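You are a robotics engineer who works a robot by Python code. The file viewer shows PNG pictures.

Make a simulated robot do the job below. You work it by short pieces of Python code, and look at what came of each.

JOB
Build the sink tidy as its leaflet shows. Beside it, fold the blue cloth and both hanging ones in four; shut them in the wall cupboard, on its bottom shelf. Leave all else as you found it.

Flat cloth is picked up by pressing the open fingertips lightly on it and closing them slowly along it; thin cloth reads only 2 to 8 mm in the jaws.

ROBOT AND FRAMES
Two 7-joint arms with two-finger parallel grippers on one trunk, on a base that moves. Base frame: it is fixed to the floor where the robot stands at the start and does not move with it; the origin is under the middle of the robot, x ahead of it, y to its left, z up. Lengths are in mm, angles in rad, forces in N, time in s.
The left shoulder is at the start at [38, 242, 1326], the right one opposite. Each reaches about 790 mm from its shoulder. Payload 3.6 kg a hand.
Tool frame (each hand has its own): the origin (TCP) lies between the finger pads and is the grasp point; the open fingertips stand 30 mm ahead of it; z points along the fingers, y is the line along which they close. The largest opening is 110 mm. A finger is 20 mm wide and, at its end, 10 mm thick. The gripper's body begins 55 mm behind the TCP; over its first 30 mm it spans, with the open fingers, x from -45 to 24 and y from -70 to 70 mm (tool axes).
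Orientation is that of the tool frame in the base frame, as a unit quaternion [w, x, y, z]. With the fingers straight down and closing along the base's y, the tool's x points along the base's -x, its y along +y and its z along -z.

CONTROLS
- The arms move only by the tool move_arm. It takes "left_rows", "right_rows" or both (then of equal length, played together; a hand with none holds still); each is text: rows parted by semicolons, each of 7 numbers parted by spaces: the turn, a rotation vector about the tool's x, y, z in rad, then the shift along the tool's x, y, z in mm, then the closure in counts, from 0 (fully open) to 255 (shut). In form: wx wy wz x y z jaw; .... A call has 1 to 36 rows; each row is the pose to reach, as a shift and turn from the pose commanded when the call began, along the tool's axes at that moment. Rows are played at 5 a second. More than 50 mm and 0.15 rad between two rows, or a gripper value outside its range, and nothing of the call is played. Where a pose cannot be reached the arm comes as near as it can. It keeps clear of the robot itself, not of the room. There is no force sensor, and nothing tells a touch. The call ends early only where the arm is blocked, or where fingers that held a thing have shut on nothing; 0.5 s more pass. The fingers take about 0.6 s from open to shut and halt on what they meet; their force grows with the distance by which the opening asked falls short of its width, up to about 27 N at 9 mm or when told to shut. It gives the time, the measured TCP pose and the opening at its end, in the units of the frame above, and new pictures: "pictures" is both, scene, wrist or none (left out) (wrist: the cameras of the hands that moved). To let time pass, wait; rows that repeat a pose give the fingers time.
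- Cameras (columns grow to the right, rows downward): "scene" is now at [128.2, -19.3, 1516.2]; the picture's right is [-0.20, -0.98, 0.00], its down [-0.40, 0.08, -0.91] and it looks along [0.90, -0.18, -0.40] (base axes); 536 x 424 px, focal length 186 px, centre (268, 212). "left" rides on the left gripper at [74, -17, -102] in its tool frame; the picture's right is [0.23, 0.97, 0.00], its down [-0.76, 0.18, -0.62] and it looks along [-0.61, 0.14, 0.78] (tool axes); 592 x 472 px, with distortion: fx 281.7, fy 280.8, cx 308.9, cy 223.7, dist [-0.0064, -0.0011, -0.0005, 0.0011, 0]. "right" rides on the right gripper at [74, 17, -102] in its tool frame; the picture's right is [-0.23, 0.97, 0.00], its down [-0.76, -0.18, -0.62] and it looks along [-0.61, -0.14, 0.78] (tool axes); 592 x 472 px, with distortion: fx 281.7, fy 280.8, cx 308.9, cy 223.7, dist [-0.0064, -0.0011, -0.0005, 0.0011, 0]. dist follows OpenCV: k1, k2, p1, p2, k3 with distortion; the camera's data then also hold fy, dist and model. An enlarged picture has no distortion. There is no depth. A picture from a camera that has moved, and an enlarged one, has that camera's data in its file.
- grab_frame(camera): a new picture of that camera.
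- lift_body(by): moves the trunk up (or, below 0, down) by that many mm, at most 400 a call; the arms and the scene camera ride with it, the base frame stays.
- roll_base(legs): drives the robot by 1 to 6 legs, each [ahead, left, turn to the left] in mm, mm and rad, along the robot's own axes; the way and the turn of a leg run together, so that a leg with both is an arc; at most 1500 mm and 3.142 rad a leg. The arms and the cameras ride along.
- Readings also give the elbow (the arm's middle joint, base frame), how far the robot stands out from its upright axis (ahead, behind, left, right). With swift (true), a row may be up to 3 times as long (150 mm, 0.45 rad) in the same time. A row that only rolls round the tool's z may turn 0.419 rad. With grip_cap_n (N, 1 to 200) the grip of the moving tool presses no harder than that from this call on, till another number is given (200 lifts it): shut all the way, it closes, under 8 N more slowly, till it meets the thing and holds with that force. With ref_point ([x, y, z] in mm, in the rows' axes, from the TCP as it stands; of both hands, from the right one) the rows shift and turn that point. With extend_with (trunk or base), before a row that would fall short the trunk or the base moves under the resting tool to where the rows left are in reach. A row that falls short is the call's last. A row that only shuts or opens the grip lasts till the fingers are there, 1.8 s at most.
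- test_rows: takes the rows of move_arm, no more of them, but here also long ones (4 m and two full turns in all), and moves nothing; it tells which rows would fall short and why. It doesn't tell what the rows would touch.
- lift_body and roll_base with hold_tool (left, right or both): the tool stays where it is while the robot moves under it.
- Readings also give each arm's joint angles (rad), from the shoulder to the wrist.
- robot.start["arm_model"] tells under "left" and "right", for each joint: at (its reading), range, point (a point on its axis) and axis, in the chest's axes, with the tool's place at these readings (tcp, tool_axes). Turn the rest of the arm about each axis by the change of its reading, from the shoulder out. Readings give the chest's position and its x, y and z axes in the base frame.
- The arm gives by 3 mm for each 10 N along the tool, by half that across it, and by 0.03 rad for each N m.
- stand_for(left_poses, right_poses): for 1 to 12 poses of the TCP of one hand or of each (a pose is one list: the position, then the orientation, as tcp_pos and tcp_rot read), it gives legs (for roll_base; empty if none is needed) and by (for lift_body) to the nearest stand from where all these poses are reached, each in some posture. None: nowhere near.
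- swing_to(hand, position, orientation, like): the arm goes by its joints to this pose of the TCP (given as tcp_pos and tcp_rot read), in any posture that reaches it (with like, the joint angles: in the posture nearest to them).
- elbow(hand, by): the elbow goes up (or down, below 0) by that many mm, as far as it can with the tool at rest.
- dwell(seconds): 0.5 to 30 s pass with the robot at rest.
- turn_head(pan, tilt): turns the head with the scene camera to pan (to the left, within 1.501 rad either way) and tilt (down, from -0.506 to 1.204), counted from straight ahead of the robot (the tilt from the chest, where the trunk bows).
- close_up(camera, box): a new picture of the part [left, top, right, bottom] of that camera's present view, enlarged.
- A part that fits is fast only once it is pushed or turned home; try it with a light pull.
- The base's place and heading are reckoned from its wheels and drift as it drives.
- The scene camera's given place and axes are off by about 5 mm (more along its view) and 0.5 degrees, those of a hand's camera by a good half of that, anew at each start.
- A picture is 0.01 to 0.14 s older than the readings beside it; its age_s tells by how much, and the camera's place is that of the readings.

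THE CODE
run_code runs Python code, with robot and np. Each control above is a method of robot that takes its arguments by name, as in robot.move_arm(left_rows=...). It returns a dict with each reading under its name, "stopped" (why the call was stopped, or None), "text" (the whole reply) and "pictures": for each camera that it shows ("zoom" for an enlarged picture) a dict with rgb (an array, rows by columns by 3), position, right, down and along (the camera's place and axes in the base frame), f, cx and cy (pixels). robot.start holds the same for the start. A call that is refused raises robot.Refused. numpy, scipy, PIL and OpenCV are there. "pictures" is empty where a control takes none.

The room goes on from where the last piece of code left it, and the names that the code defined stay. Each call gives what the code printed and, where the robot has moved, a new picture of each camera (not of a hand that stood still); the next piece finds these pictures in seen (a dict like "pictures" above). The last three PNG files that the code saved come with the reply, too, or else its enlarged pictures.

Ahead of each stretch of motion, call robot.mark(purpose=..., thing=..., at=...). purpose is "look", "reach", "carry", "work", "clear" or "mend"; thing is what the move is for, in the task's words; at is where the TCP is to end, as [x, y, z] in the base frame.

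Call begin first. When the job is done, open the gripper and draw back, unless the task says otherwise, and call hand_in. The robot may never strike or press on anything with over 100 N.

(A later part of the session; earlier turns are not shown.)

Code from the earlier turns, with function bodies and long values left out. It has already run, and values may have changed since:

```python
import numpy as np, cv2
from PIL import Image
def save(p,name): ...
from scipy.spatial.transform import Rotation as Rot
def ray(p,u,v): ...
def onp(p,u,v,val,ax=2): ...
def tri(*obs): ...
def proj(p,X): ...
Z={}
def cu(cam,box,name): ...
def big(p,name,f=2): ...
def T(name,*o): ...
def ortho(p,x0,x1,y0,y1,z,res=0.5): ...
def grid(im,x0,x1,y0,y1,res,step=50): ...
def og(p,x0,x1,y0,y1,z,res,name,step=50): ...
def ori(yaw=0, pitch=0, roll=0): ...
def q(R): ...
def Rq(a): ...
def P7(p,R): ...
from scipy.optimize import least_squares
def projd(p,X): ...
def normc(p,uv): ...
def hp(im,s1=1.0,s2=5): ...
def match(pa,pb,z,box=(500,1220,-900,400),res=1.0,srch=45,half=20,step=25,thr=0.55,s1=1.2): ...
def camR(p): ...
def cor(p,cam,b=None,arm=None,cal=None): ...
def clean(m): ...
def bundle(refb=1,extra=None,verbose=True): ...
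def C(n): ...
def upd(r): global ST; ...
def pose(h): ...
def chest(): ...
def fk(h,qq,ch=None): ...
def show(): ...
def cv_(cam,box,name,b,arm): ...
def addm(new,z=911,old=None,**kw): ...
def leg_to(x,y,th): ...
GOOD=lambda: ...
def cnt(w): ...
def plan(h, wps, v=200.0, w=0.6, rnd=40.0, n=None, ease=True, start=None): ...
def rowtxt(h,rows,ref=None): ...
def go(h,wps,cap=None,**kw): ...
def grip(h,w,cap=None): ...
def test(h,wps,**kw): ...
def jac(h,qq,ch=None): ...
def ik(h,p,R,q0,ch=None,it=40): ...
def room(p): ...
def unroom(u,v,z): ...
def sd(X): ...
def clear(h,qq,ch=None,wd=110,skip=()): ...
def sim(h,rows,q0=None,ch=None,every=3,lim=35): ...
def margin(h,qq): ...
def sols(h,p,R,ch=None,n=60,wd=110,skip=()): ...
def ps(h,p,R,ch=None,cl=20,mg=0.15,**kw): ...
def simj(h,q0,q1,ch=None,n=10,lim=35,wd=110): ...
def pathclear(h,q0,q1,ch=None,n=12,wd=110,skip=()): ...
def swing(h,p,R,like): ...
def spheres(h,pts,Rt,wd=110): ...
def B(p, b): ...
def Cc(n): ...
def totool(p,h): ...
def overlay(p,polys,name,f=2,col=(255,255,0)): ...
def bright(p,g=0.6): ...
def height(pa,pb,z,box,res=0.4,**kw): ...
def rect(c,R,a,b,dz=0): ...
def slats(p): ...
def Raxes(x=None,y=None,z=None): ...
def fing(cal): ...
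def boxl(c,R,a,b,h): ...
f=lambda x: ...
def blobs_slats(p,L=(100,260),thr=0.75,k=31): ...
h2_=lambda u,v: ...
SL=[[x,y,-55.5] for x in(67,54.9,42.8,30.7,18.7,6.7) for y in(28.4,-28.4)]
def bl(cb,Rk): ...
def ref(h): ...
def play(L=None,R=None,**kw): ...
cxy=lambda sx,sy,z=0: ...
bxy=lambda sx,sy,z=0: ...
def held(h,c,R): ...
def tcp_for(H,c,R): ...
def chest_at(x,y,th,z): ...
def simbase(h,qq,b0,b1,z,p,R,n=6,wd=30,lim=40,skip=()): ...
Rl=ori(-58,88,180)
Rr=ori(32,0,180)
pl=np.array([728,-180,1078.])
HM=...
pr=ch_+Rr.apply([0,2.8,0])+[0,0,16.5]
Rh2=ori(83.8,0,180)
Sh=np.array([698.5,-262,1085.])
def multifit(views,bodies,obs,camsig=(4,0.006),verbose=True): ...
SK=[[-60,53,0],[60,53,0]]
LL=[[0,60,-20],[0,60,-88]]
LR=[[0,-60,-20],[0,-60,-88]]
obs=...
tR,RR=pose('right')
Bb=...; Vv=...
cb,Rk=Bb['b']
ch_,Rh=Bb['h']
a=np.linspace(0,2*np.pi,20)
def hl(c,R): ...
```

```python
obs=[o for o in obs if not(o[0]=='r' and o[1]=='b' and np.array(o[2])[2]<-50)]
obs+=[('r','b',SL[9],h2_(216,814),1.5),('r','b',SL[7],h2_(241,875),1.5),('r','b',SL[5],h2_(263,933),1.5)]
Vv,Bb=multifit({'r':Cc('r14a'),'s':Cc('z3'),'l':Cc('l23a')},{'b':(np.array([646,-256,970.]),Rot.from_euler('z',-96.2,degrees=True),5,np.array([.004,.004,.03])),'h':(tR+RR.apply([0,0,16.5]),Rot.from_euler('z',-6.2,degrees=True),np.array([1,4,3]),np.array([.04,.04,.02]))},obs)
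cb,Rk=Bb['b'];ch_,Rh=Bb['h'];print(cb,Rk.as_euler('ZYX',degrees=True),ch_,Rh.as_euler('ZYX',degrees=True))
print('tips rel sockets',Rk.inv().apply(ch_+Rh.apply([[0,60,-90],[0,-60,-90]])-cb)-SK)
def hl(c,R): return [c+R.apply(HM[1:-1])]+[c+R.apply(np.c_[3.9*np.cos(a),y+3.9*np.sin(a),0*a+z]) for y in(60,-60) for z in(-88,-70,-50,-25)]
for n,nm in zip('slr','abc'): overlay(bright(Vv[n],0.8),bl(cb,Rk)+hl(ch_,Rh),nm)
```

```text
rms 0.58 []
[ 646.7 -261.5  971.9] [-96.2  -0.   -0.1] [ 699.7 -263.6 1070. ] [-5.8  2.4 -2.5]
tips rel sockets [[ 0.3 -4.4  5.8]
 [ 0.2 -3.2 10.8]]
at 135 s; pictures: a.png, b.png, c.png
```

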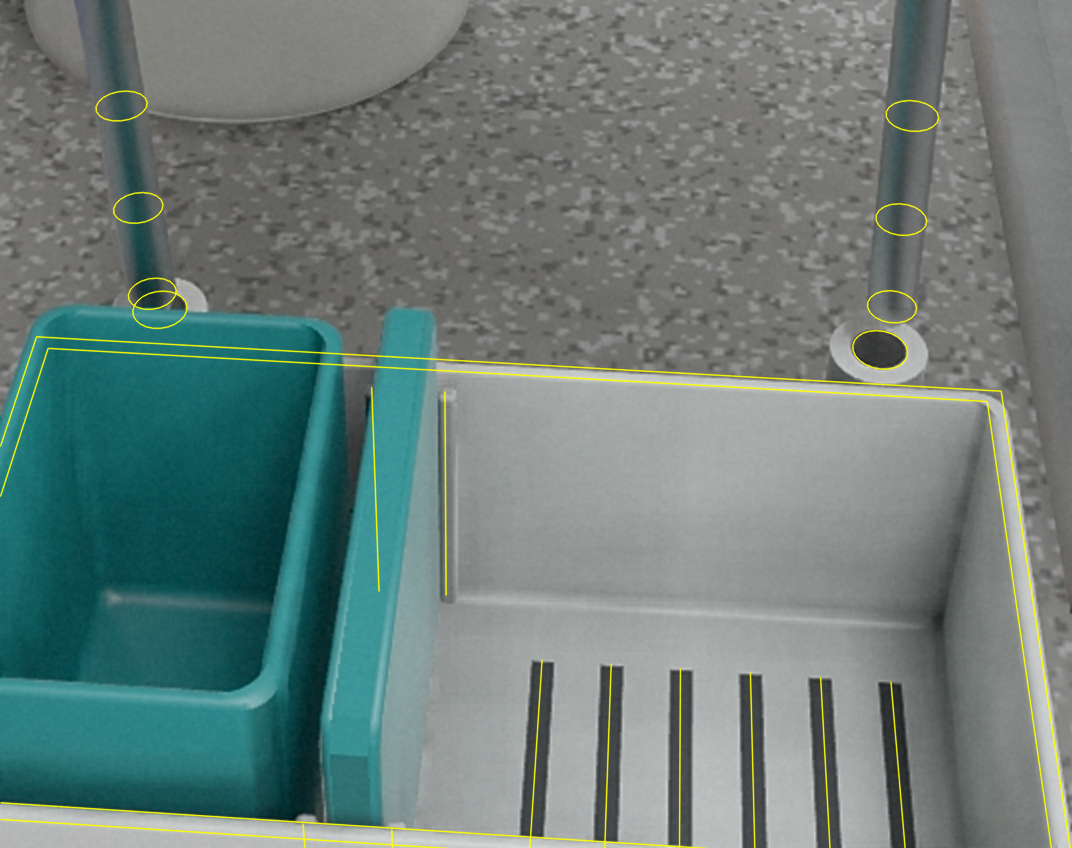

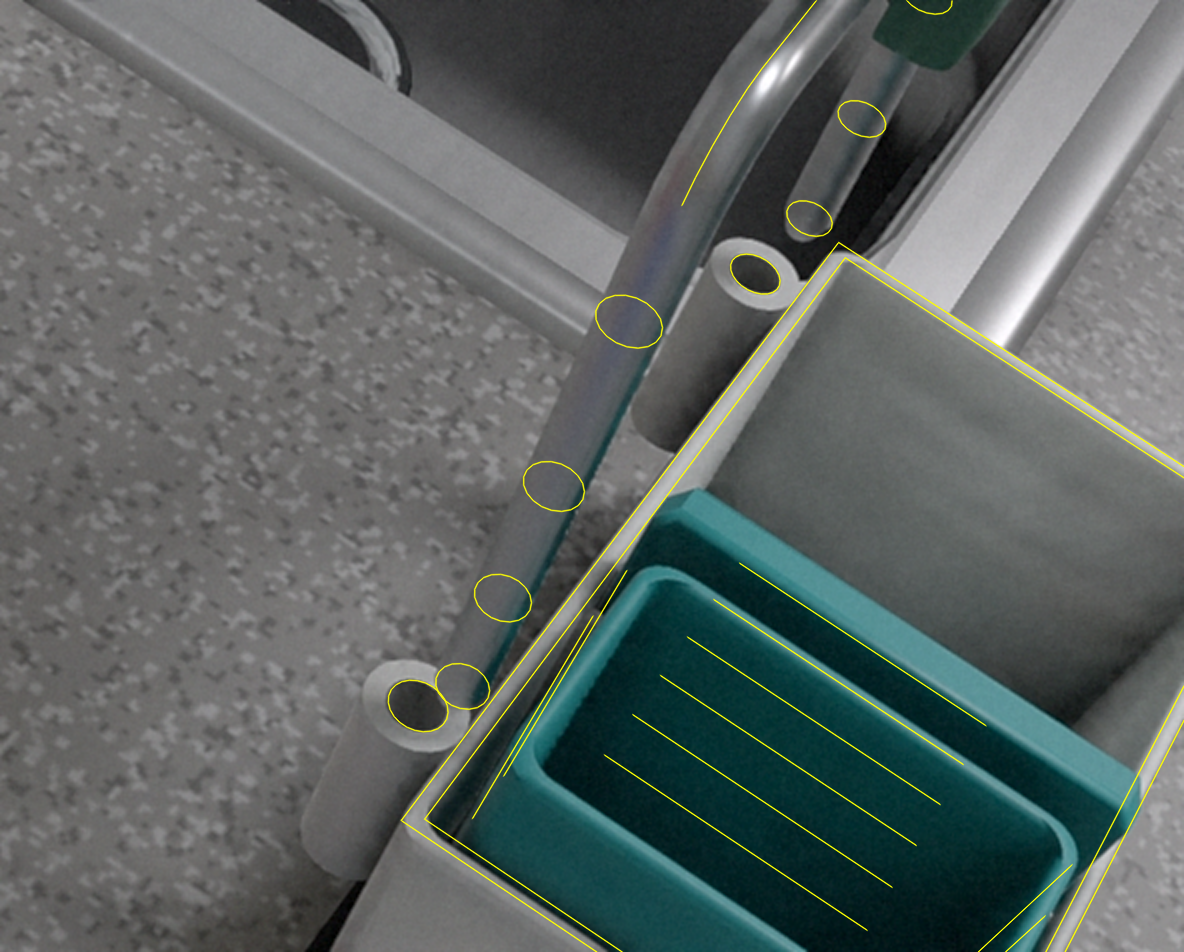

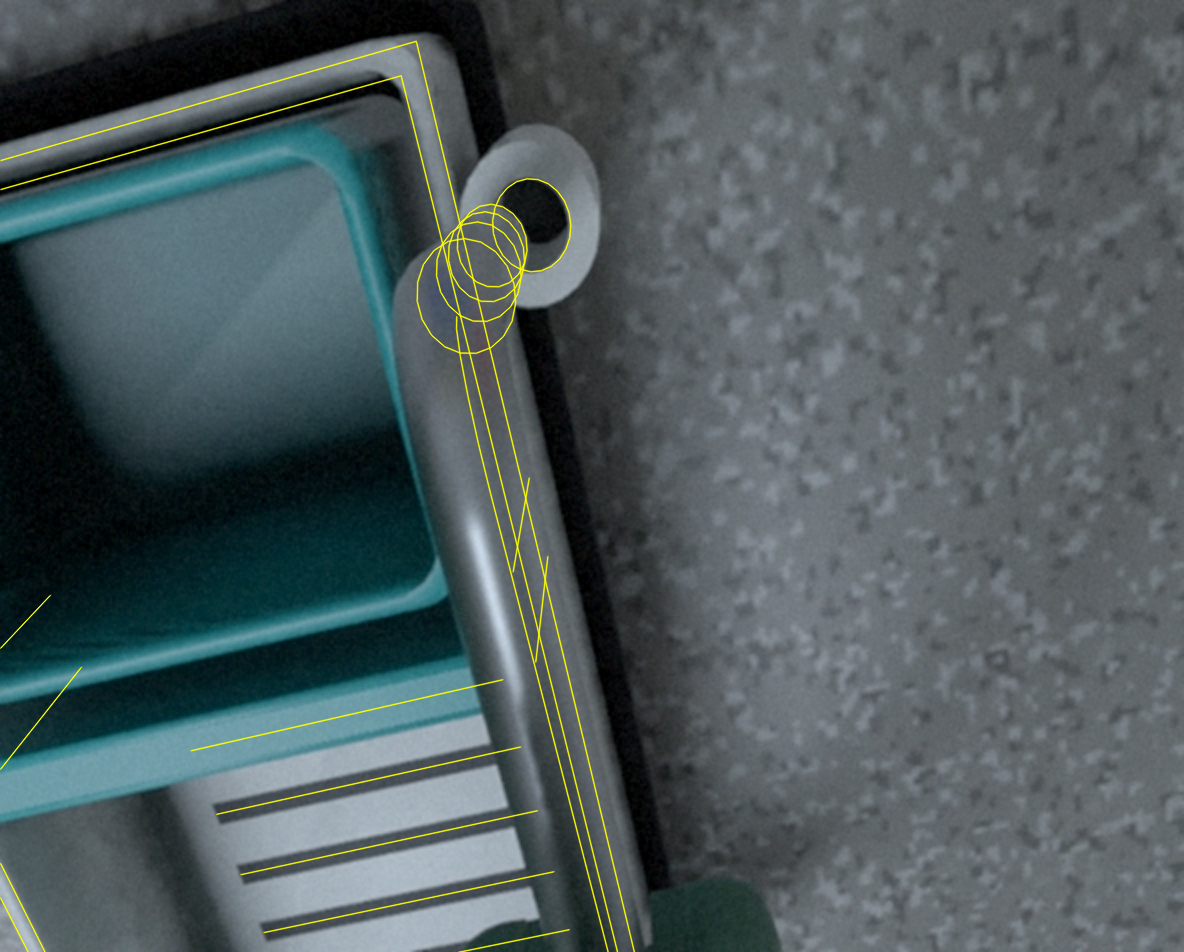

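```python
tipc=ch_+Rh.apply([0,0,-90]);Rh=Rot.from_euler('ZYX',[-5.8,2.1,-2.5],degrees=True);ch_=tipc+Rh.apply([0,0,90])
HH=held('right',ch_,Rh);Rhu=Rot.from_euler('z',-6.2,degrees=True)
off=ref('right')[0]-tR
pn,Rn=tcp_for(HH,cb+Rk.apply([0,53,93.5]),Rhu);pn=pn+off;Rn=(ref('right')[1]*RR.inv())*Rn
robot.mark(purpose='work',thing='handle',at=pn.tolist())
go('right',[(pn,Rn)],v=25,w=0.15);show()
cv_('scene',[225,200,315,272],'z4',7,'s10');cv_('left',[310,45,430,175],'l24a',7,'L20');cv_('right',[265,10,325,70],'r15a',7,'R12')
t,R=pose('right')
for n,o_,nm in(('z4','s','a'),('l24a','l','b')):
    p=dict(Vv[o_]);p['rgb']=Z[n]['rgb'];overlay(bright(p,0.8),[x for x in bl(cb,Rk)[8:10]]+hl(t+R.apply(HH[0]),R*HH[1])[1::4],nm)
big(bright(Z['r15a']),'c')
```

```text
left [ 700.   -49.6 1084.9] z [0.306, -0.83, -0.466] y [-0.938, -0.346, -0.001] w 49.5 elbow [438.0, 294.0, 1088.0] q [1.98, 1.45, -1.36, 2.17, -1.17, 0.99, -0.75]
right [ 698.5 -266.3 1080.1] z [0.039, 0.04, -0.998] y [0.993, -0.115, 0.034] w 6.6 elbow [550.1, -526.9, 1257.2] q [2.49, 0.15, -1.78, 1.46, -1.51, 1.82, -0.88]
t 135.9 base [207.6, -236.9, -0.092] chest [304.3, -243.5, 1077.0] bow 0.267 trunk [-190.0, 573.0] out [540.0, 330.0, 620.0, 320.0] head [0.051, 0.702]
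at 136 s; pictures: scene, right, a.png, b.png, c.png
```

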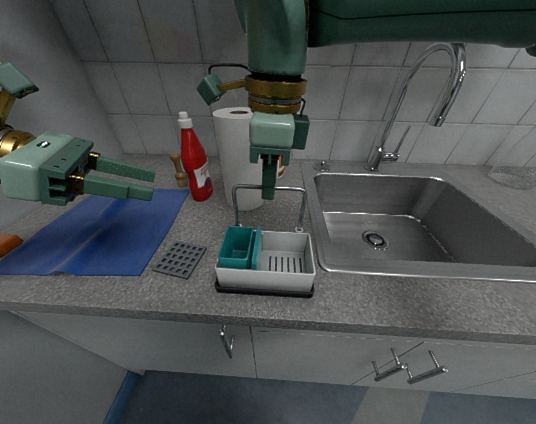

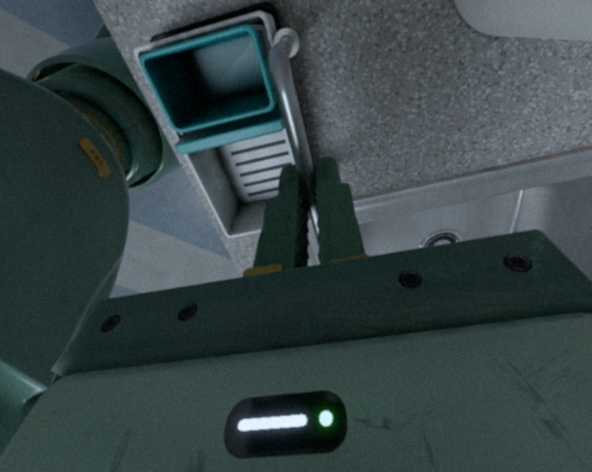

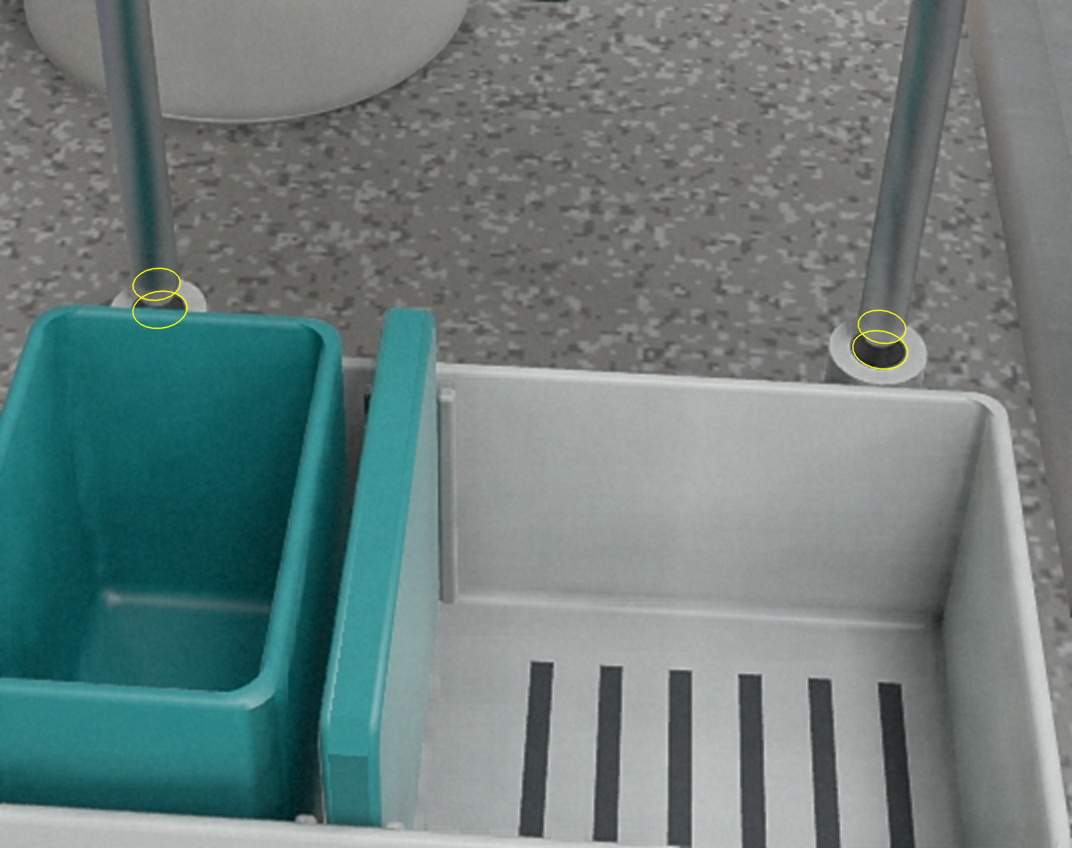

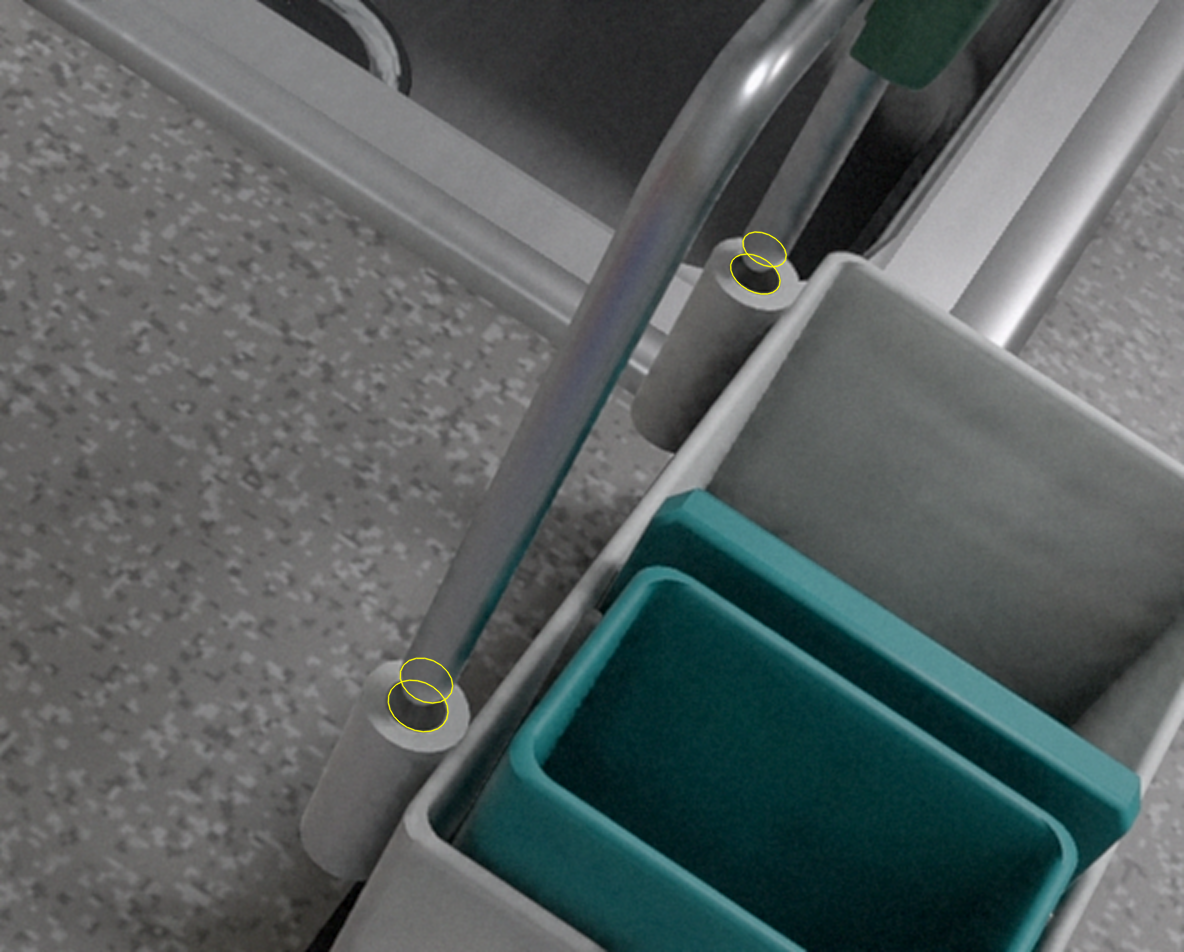

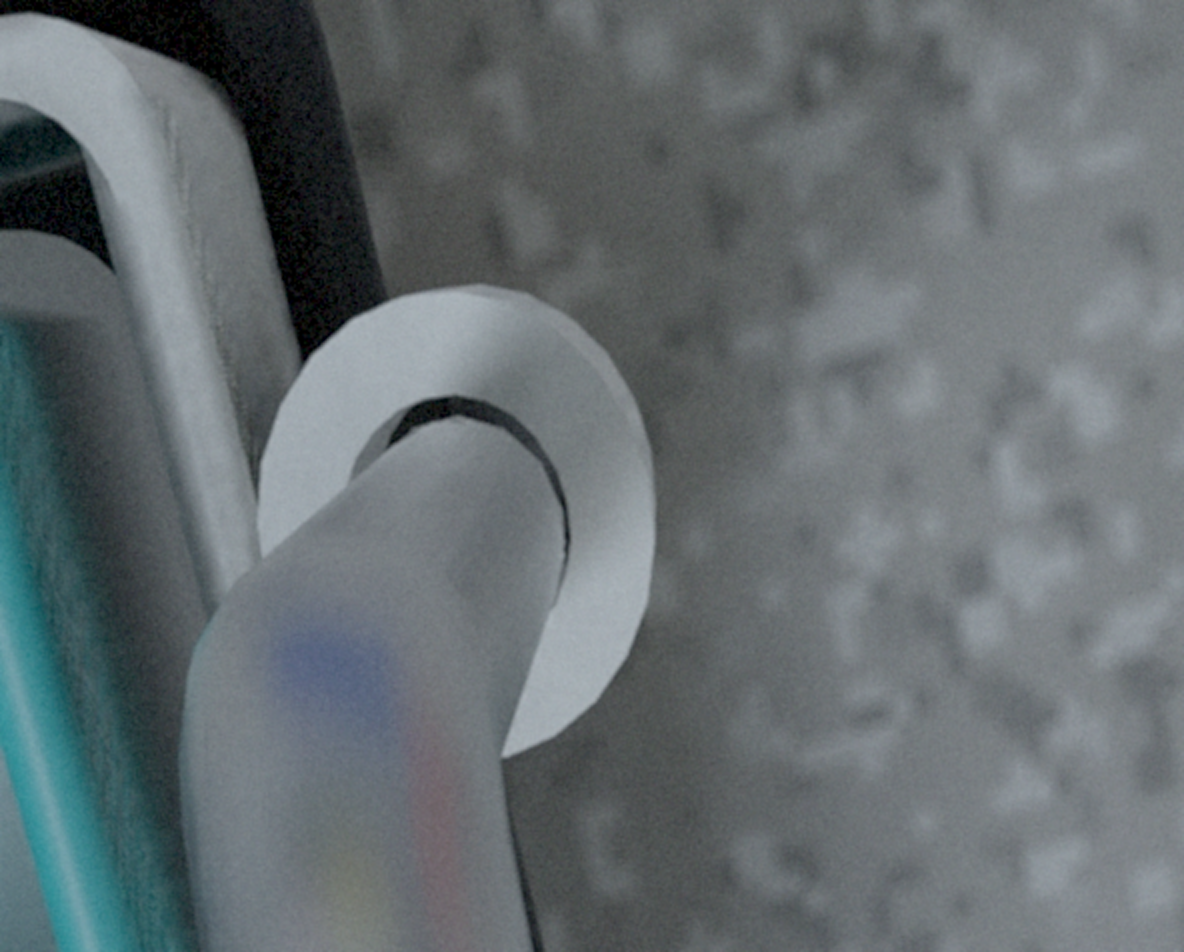

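```python
pn=pn+[-0.5,-0.1,0]
robot.mark(purpose='work',thing='handle',at=(pn-[0,0,35]).tolist())
go('right',[(pn-[0,0,13],Rn)],v=20);print(pose('right')[0],pn-[0,0,13])
cv_('left',[310,45,430,175],'l24b',7,'L20');big(bright(Z['l24b']),'a')
```

```text
[ 697.5 -266.2 1067.7] [ 697.6 -266.4 1067.4]
at 137 s; pictures: scene, right, a.png
```

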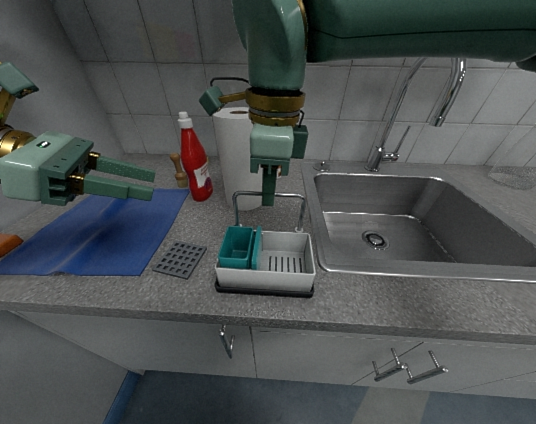

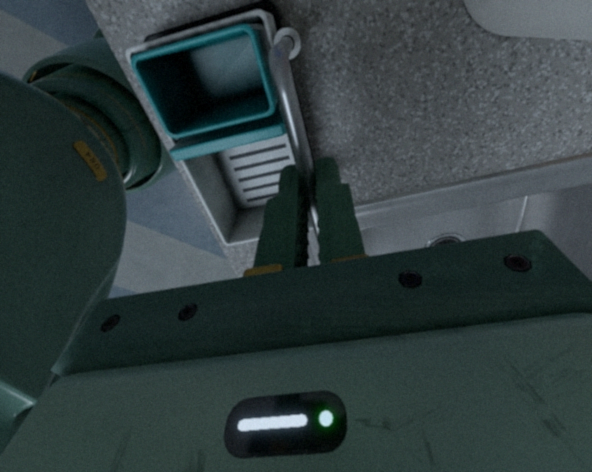

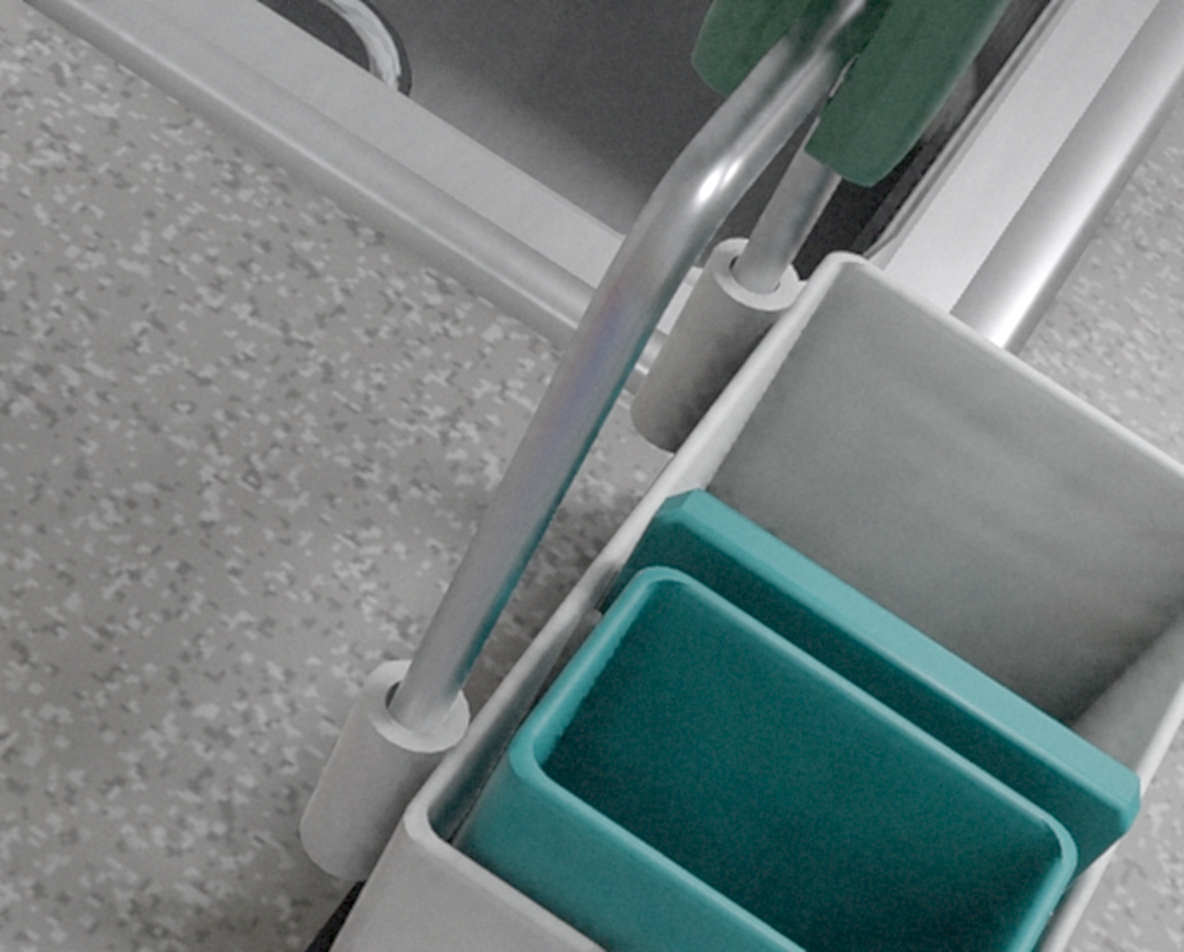

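```python
go('right',[(pn-[0,0,37],Rn)],v=30);print(pose('right')[0],pn-[0,0,37])
cv_('left',[310,45,430,175],'l24c',7,'L20');big(bright(Z['l24c']),'a')
```

```text
off right [-0.6  0.6  5.6] 0.004
[ 697.  -265.8 1049. ] [ 697.6 -266.4 1043.4]
at 139 s; pictures: scene, right, a.png
```

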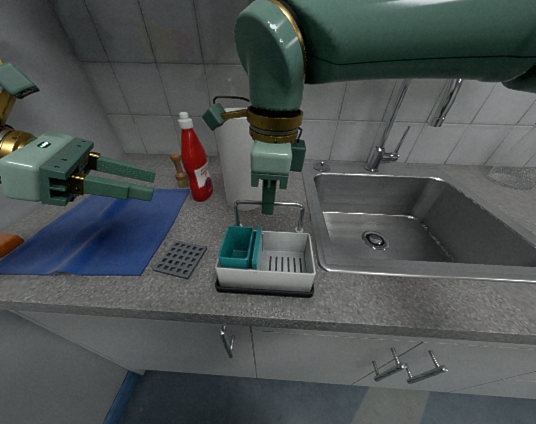

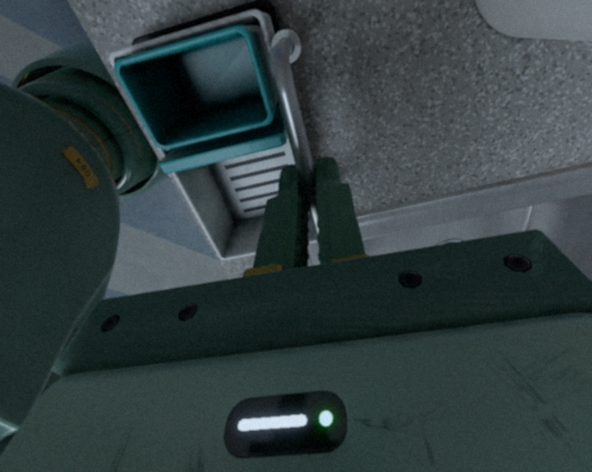

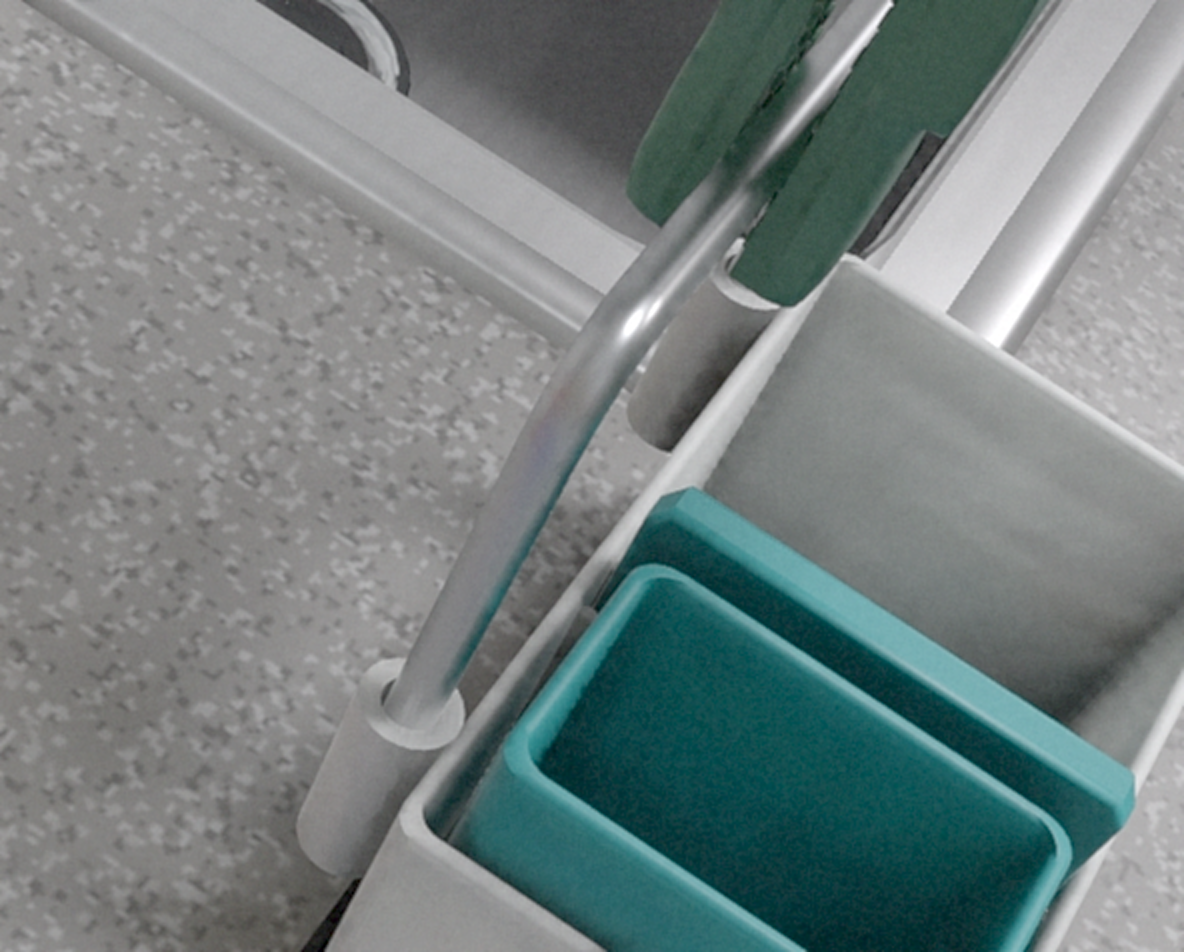

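```python
go('right',[(pn-[0,0,42],Rn)],v=20);print(pose('right')[0],pn-[0,0,42])
cv_('scene',[205,195,325,300],'z5',7,'s10');cv_('left',[310,45,430,175],'l24d',7,'L20')
zc=pose('right')[0][2]
go('right',[([pn[0],pn[1],zc+4],Rn)],v=35);print(pose('right')[0])
cv_('scene',[205,195,325,300],'z6',7,'s10');cv_('left',[310,45,430,175],'l24e',7,'L20')
Image.fromarray(np.vstack([np.hstack([bright(Z[n])['rgb'][:424,:536] for n in('z5','z6')]),np.hstack([bright(Z[n])['rgb'][:476,:536] for n in('l24d','l24e')])])).save('a.png')
```

```text
off right [-0.2  0.4  8.4] 0.009
[ 697.4 -266.  1046.8] [ 697.6 -266.4 1038.4]
[ 697.3 -266.2 1050.3]
at 141 s; pictures: scene, a.png
```

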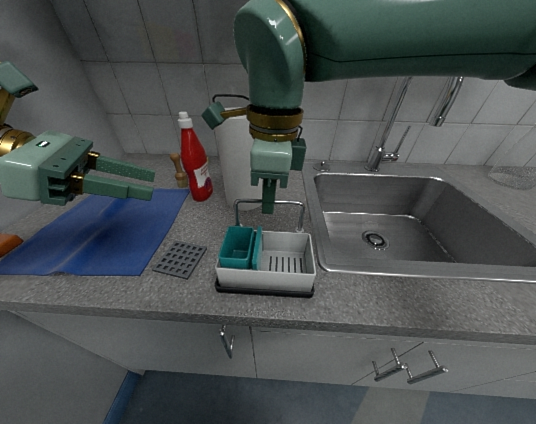

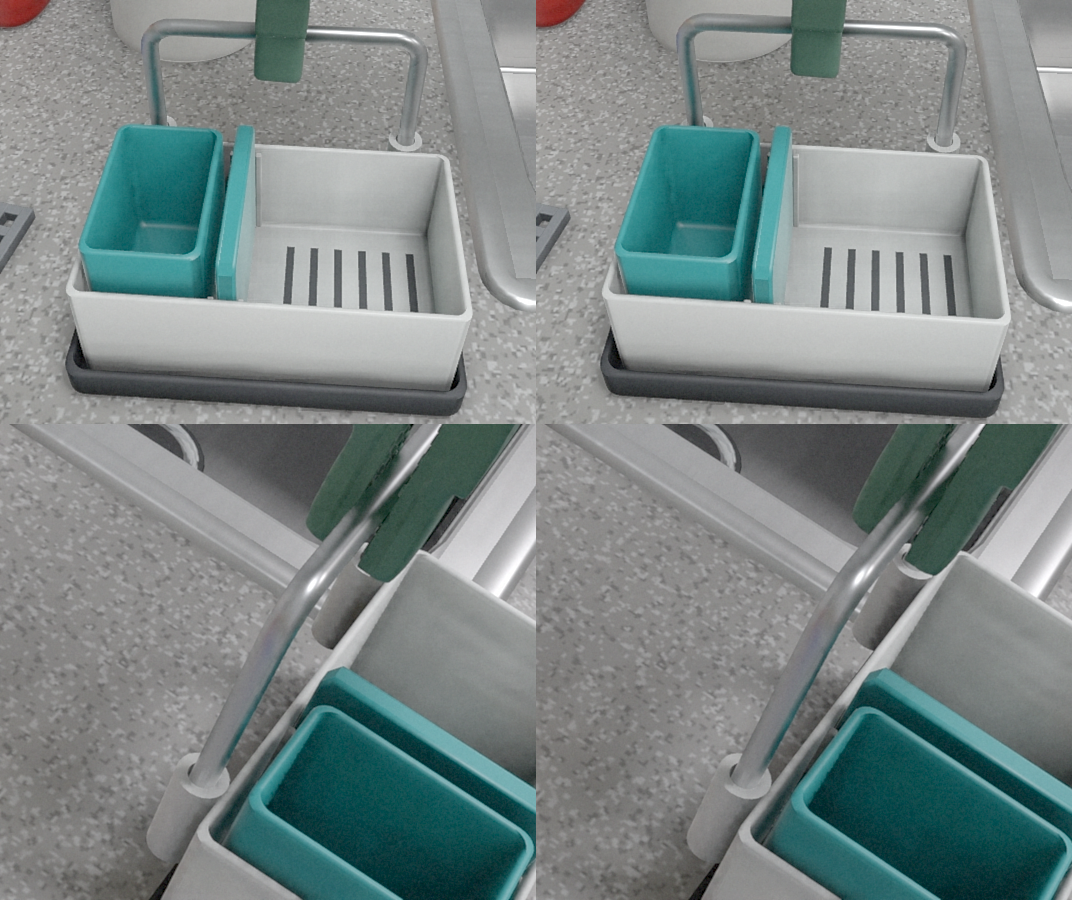

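```python
cv_('right',[230,0,380,170],'r16a',7,'R12');cv_('left',[310,45,430,175],'l24f',7,'L20')
Image.fromarray(np.hstack([bright(Z[n])['rgb'] for n in('r14a','r16a')])).save('a.png')
def shift(a,b,box,s=25):
    x0,y0,x1,y1=box;A=a['rgb'].astype('f4');Bi=cv2.copyMakeBorder(b['rgb'].astype('f4'),s,s,s,s,cv2.BORDER_REPLICATE)
    c=cv2.matchTemplate(Bi[y0:y1+2*s,x0:x1+2*s],A[y0:y1,x0:x1],cv2.TM_CCOEFF_NORMED);u,v=np.unravel_index(c.argmax(),c.shape);m=c[u,v]
    try: du=0.5*(c[u-1,v]-c[u+1,v])/(c[u-1,v]-2*m+c[u+1,v]);dv=0.5*(c[u,v-1]-c[u,v+1])/(c[u,v-1]-2*m+c[u,v+1])
    except: du=dv=0
    return np.array([v+dv-s,u+du-s]).round(1),round(float(m),2)
for nm,box in dict(counter=(20,200,120,300),socket=(145,385,215,445),corner=(260,130,325,230),finger=(312,70,335,115),cup=(245,330,300,400)).items():
    print(nm,[shift(Z['l24c'],Z[n],box) for n in('l24d','l24e','l24b')])
```

```text
counter [(array([-1.3, -0. ]), 0.96), (array([0.8, 1.8]), 0.95), (array([1.2, 0.8]), 0.9)]
socket [(array([-2.3, -0.7]), 0.98), (array([3. , 0.1]), 0.98), (array([2.2, 1.4]), 0.98)]
corner [(array([-3.4, -1.9]), 0.97), (array([ 6.1, -6.8]), 0.85), (array([ 0.3, -0.1]), 0.51)]
finger [(array([-7.7,  3.9]), 0.95), (array([ 2.3, -3. ]), 0.94), (array([ -7.3, -15.5]), 0.82)]
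cup [(array([-2.7, -0.7]), 0.99), (array([3.1, 0.3]), 0.99), (array([2.4, 1.4]), 0.98)]
at 141 s; pictures: a.png
```

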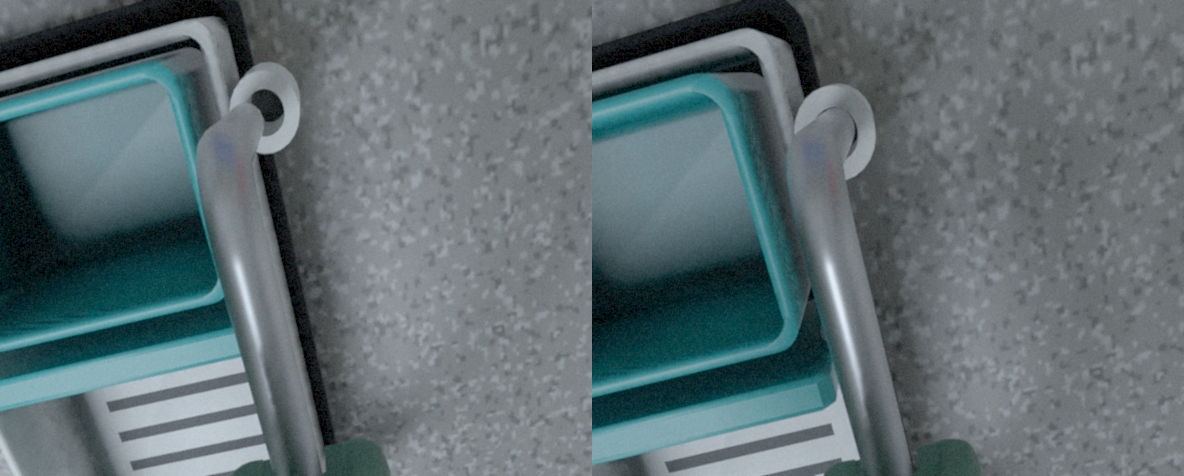

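```python
go('right',[([pn[0],pn[1],zc+8],Rn)],v=20);print(pose('right')[0],zc+8)
cv_('left',[310,45,430,175],'l24g',7,'L20');cv_('scene',[205,195,325,300],'z7',7,'s10')
for nm,box in dict(counter=(20,200,120,300),socket=(145,385,215,445),corner=(260,130,325,230),cup=(245,330,300,400)).items():
    print(nm,[shift(Z['l24c'],Z[n],box,40) for n in('l24e','l24g')])
Image.fromarray(np.hstack([bright(Z[n])['rgb'][:424,:536] for n in('z6','z7')])).save('a.png')
```

```text
[ 697.4 -266.  1054.4] 1054.8
counter [(array([0.8, 1.8]), 0.95), (array([0.8, 1.2]), 0.94)]
socket [(array([3. , 0.1]), 0.98), (array([ 3.2, -0.1]), 0.98)]
corner [(array([ 6.1, -6.8]), 0.85), (array([ 12.3, -20.5]), 0.73)]
cup [(array([3.1, 0.3]), 0.99), (array([ 3.4, -0. ]), 0.99)]
at 142 s; pictures: scene, right, a.png
```

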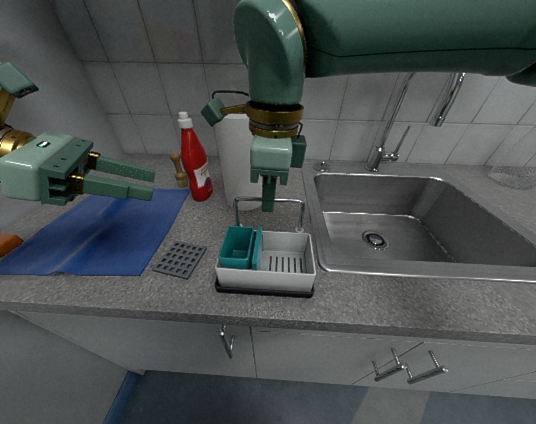

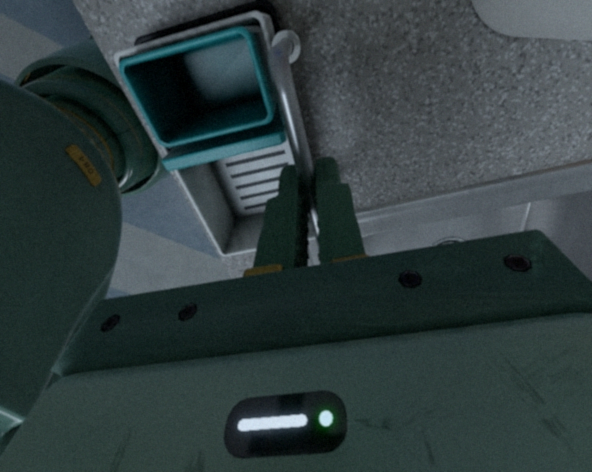

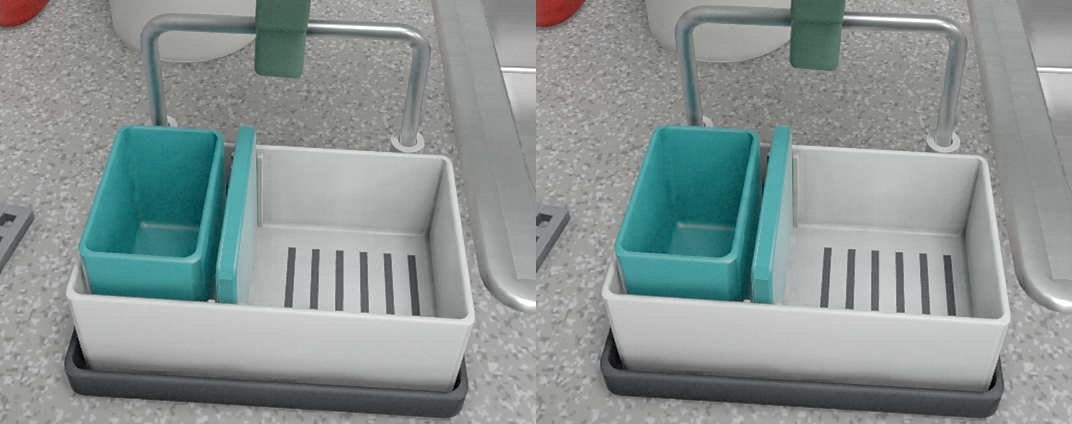

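```python
a=np.linspace(0,2*np.pi,40)
def ring(s_,r,z): return cb+Rk.apply(np.array(s_)+np.c_[r*np.cos(a),r*np.sin(a),0*a+z])
i1=overlay(bright(Vv['l'],0.7),[ring(SK[0],8,z) for z in(0,-30,-35)]+[ring(SK[1],8,z) for z in(0,-30,-35)],None,f=3)[300:1400,400:1300]
i2=overlay(bright(Vv['r'],0.45),[ring(SK[0],8,z) for z in(0,-33)]+[ring(SK[0],4.5,z) for z in(-30,)],None,f=6)[250:1000,1300:1900]
Image.fromarray(i1).save('a.png');Image.fromarray(i2).save('b.png')
import glob;print(sorted(glob.glob('*zoom*'))[:12])
```

```text
[]
at 142 s; pictures: a.png, b.png
```

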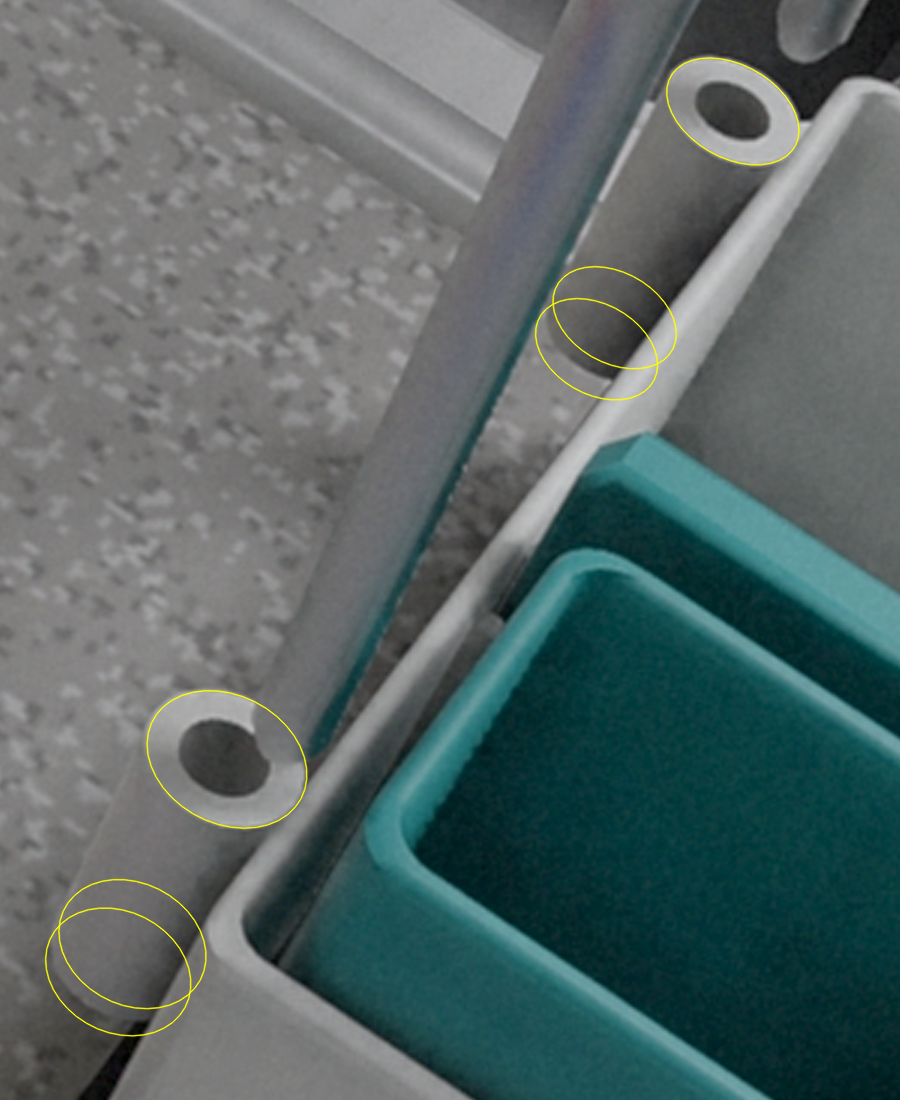

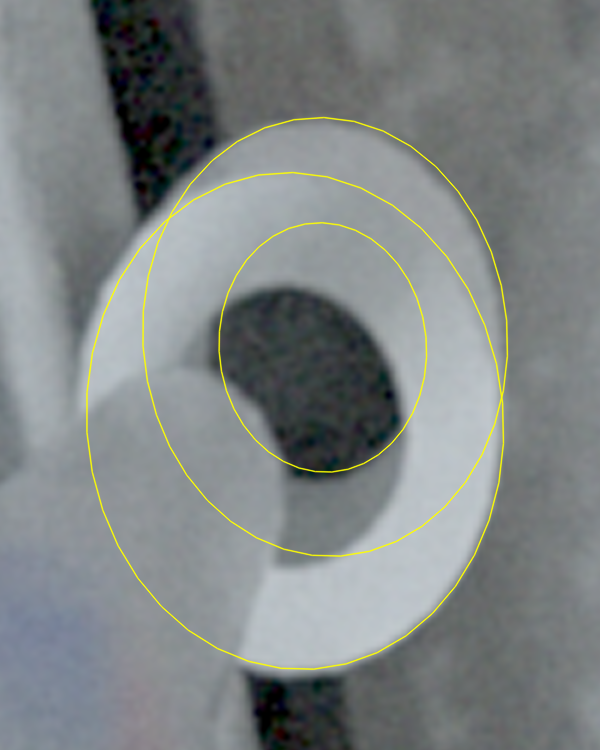

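```python
robot.mark(purpose='work',thing='handle',at=[pn[0],pn[1],1047])
go('right',[([pn[0],pn[1],1077.5],Rn)],v=50)
go('right',[([pn[0],pn[1],1066],Rn,None,25),([pn[0],pn[1],1049],Rn),([pn[0],pn[1],1035.5],Rn,None,30)],v=50);print(pose('right')[0])
cv_('left',[310,45,430,175],'l25a',7,'L20');zc=pose('right')[0][2]
go('right',[([pn[0],pn[1],zc+6],Rn)],v=35);print(pose('right')[0])
cv_('left',[310,45,430,175],'l25b',7,'L20')
for nm,box in dict(counter=(20,200,120,300),socket=(145,385,215,445),corner=(260,130,325,230),cup=(245,330,300,400)).items():
    print(nm,[shift(Z['l24c'],Z[n],box,40) for n in('l25a','l25b')])
```

```text
off right [-0.7  0.3  9.4] 0.009
[ 696.9 -266.1 1044.9]
[ 697.7 -266.5 1051.2]
counter [(array([-1.3, -0.2]), 0.95), (array([0.9, 1.5]), 0.93)]
socket [(array([-1.9, -1.8]), 0.98), (array([ 3.7, -0. ]), 0.97)]
corner [(array([-0.7,  0.2]), 0.98), (array([ 11., -19.]), 0.77)]
cup [(array([-2.3, -2.5]), 0.98), (array([3.9, 0.4]), 0.99)]
at 147 s; pictures: scene, right, 277_zoom.png, 279_zoom.png
```

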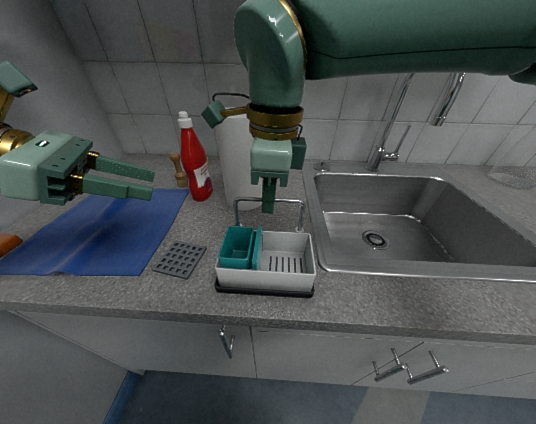

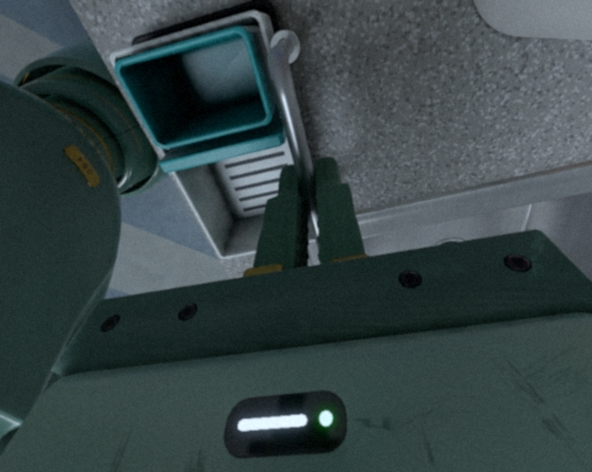

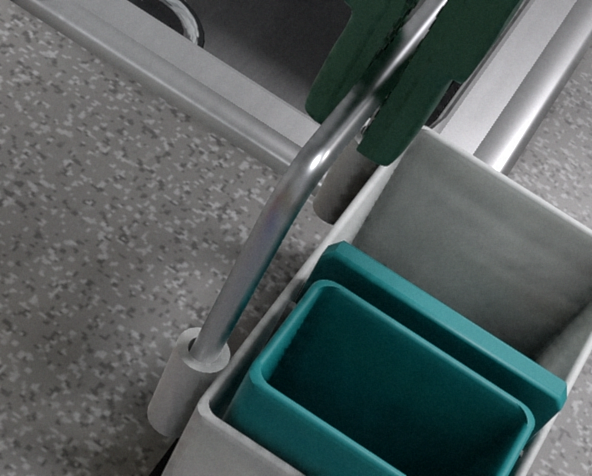

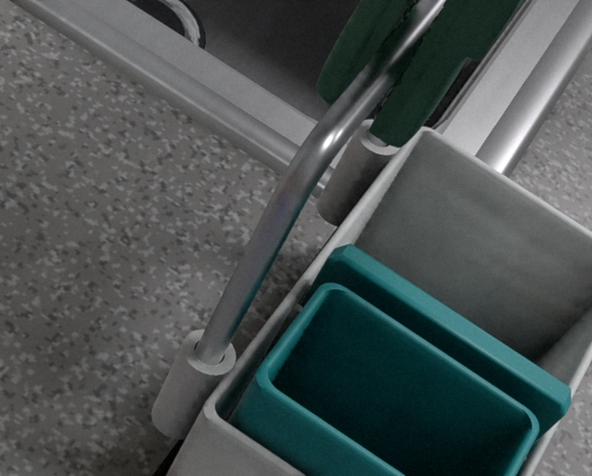

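```python
robot.mark(purpose='work',thing='handle',at=[pn[0],pn[1],1045])
go('right',[([pn[0],pn[1],zc-1.5],Rn)],v=30)
robot.mark(purpose='clear',thing='handle',at=[660,-380,1120])
grip('right',26)
Rbr=ori(-50,45,180);Gbr=np.array([966,-6,1003.])-Rbr.apply([0,0,14])
WL=[([800,45,1070],ori(-55,52,180),50),(Gbr-Rbr.apply([0,0,62]),Rbr,50)]
sim('left',plan('left',WL+[(Gbr,Rbr)]),lim=30);test('left',WL+[(Gbr,Rbr)]);
```

```text
right width 25.5
0 [ 706.  -44. 1084.] el [ 439.  295. 1087.] [1.98, 1.44, -1.36, 2.14, -1.19, 1.01, -0.75]  {}
3 [ 780.   25. 1073.] el [ 458.  287. 1091.] [2.01, 1.38, -1.4, 1.87, -1.38, 1.2, -0.78]  {'rail': (26, 'fore')}
6 [ 884.   39. 1062.] el [ 536.  242. 1106.] [2.03, 1.08, -1.46, 1.43, -1.52, 1.31, -0.86]  {}
8 [ 944.   21. 1038.] el [ 584.  195. 1108.] [2.0, 0.87, -1.49, 1.14, -1.53, 1.31, -0.93]  {'brush': (8, 'finger')}
9 [ 956.    6. 1019.] el [ 595.  183. 1101.] [1.96, 0.82, -1.49, 1.1, -1.53, 1.26, -0.92]  {'brush': (0, 'finger'), 'bsh': (24, 'finger'), 'bB': (20, 'finger')}
10 [ 960.    2. 1013.] el [ 598.  179. 1098.] [1.94, 0.81, -1.49, 1.08, -1.52, 1.25, -0.92]  {'brush': (0, 'finger'), 'bsh': (22, 'finger'), 'bB': (16, 'finger')}
every row is in reach
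at 148 s; pictures: scene, right
```

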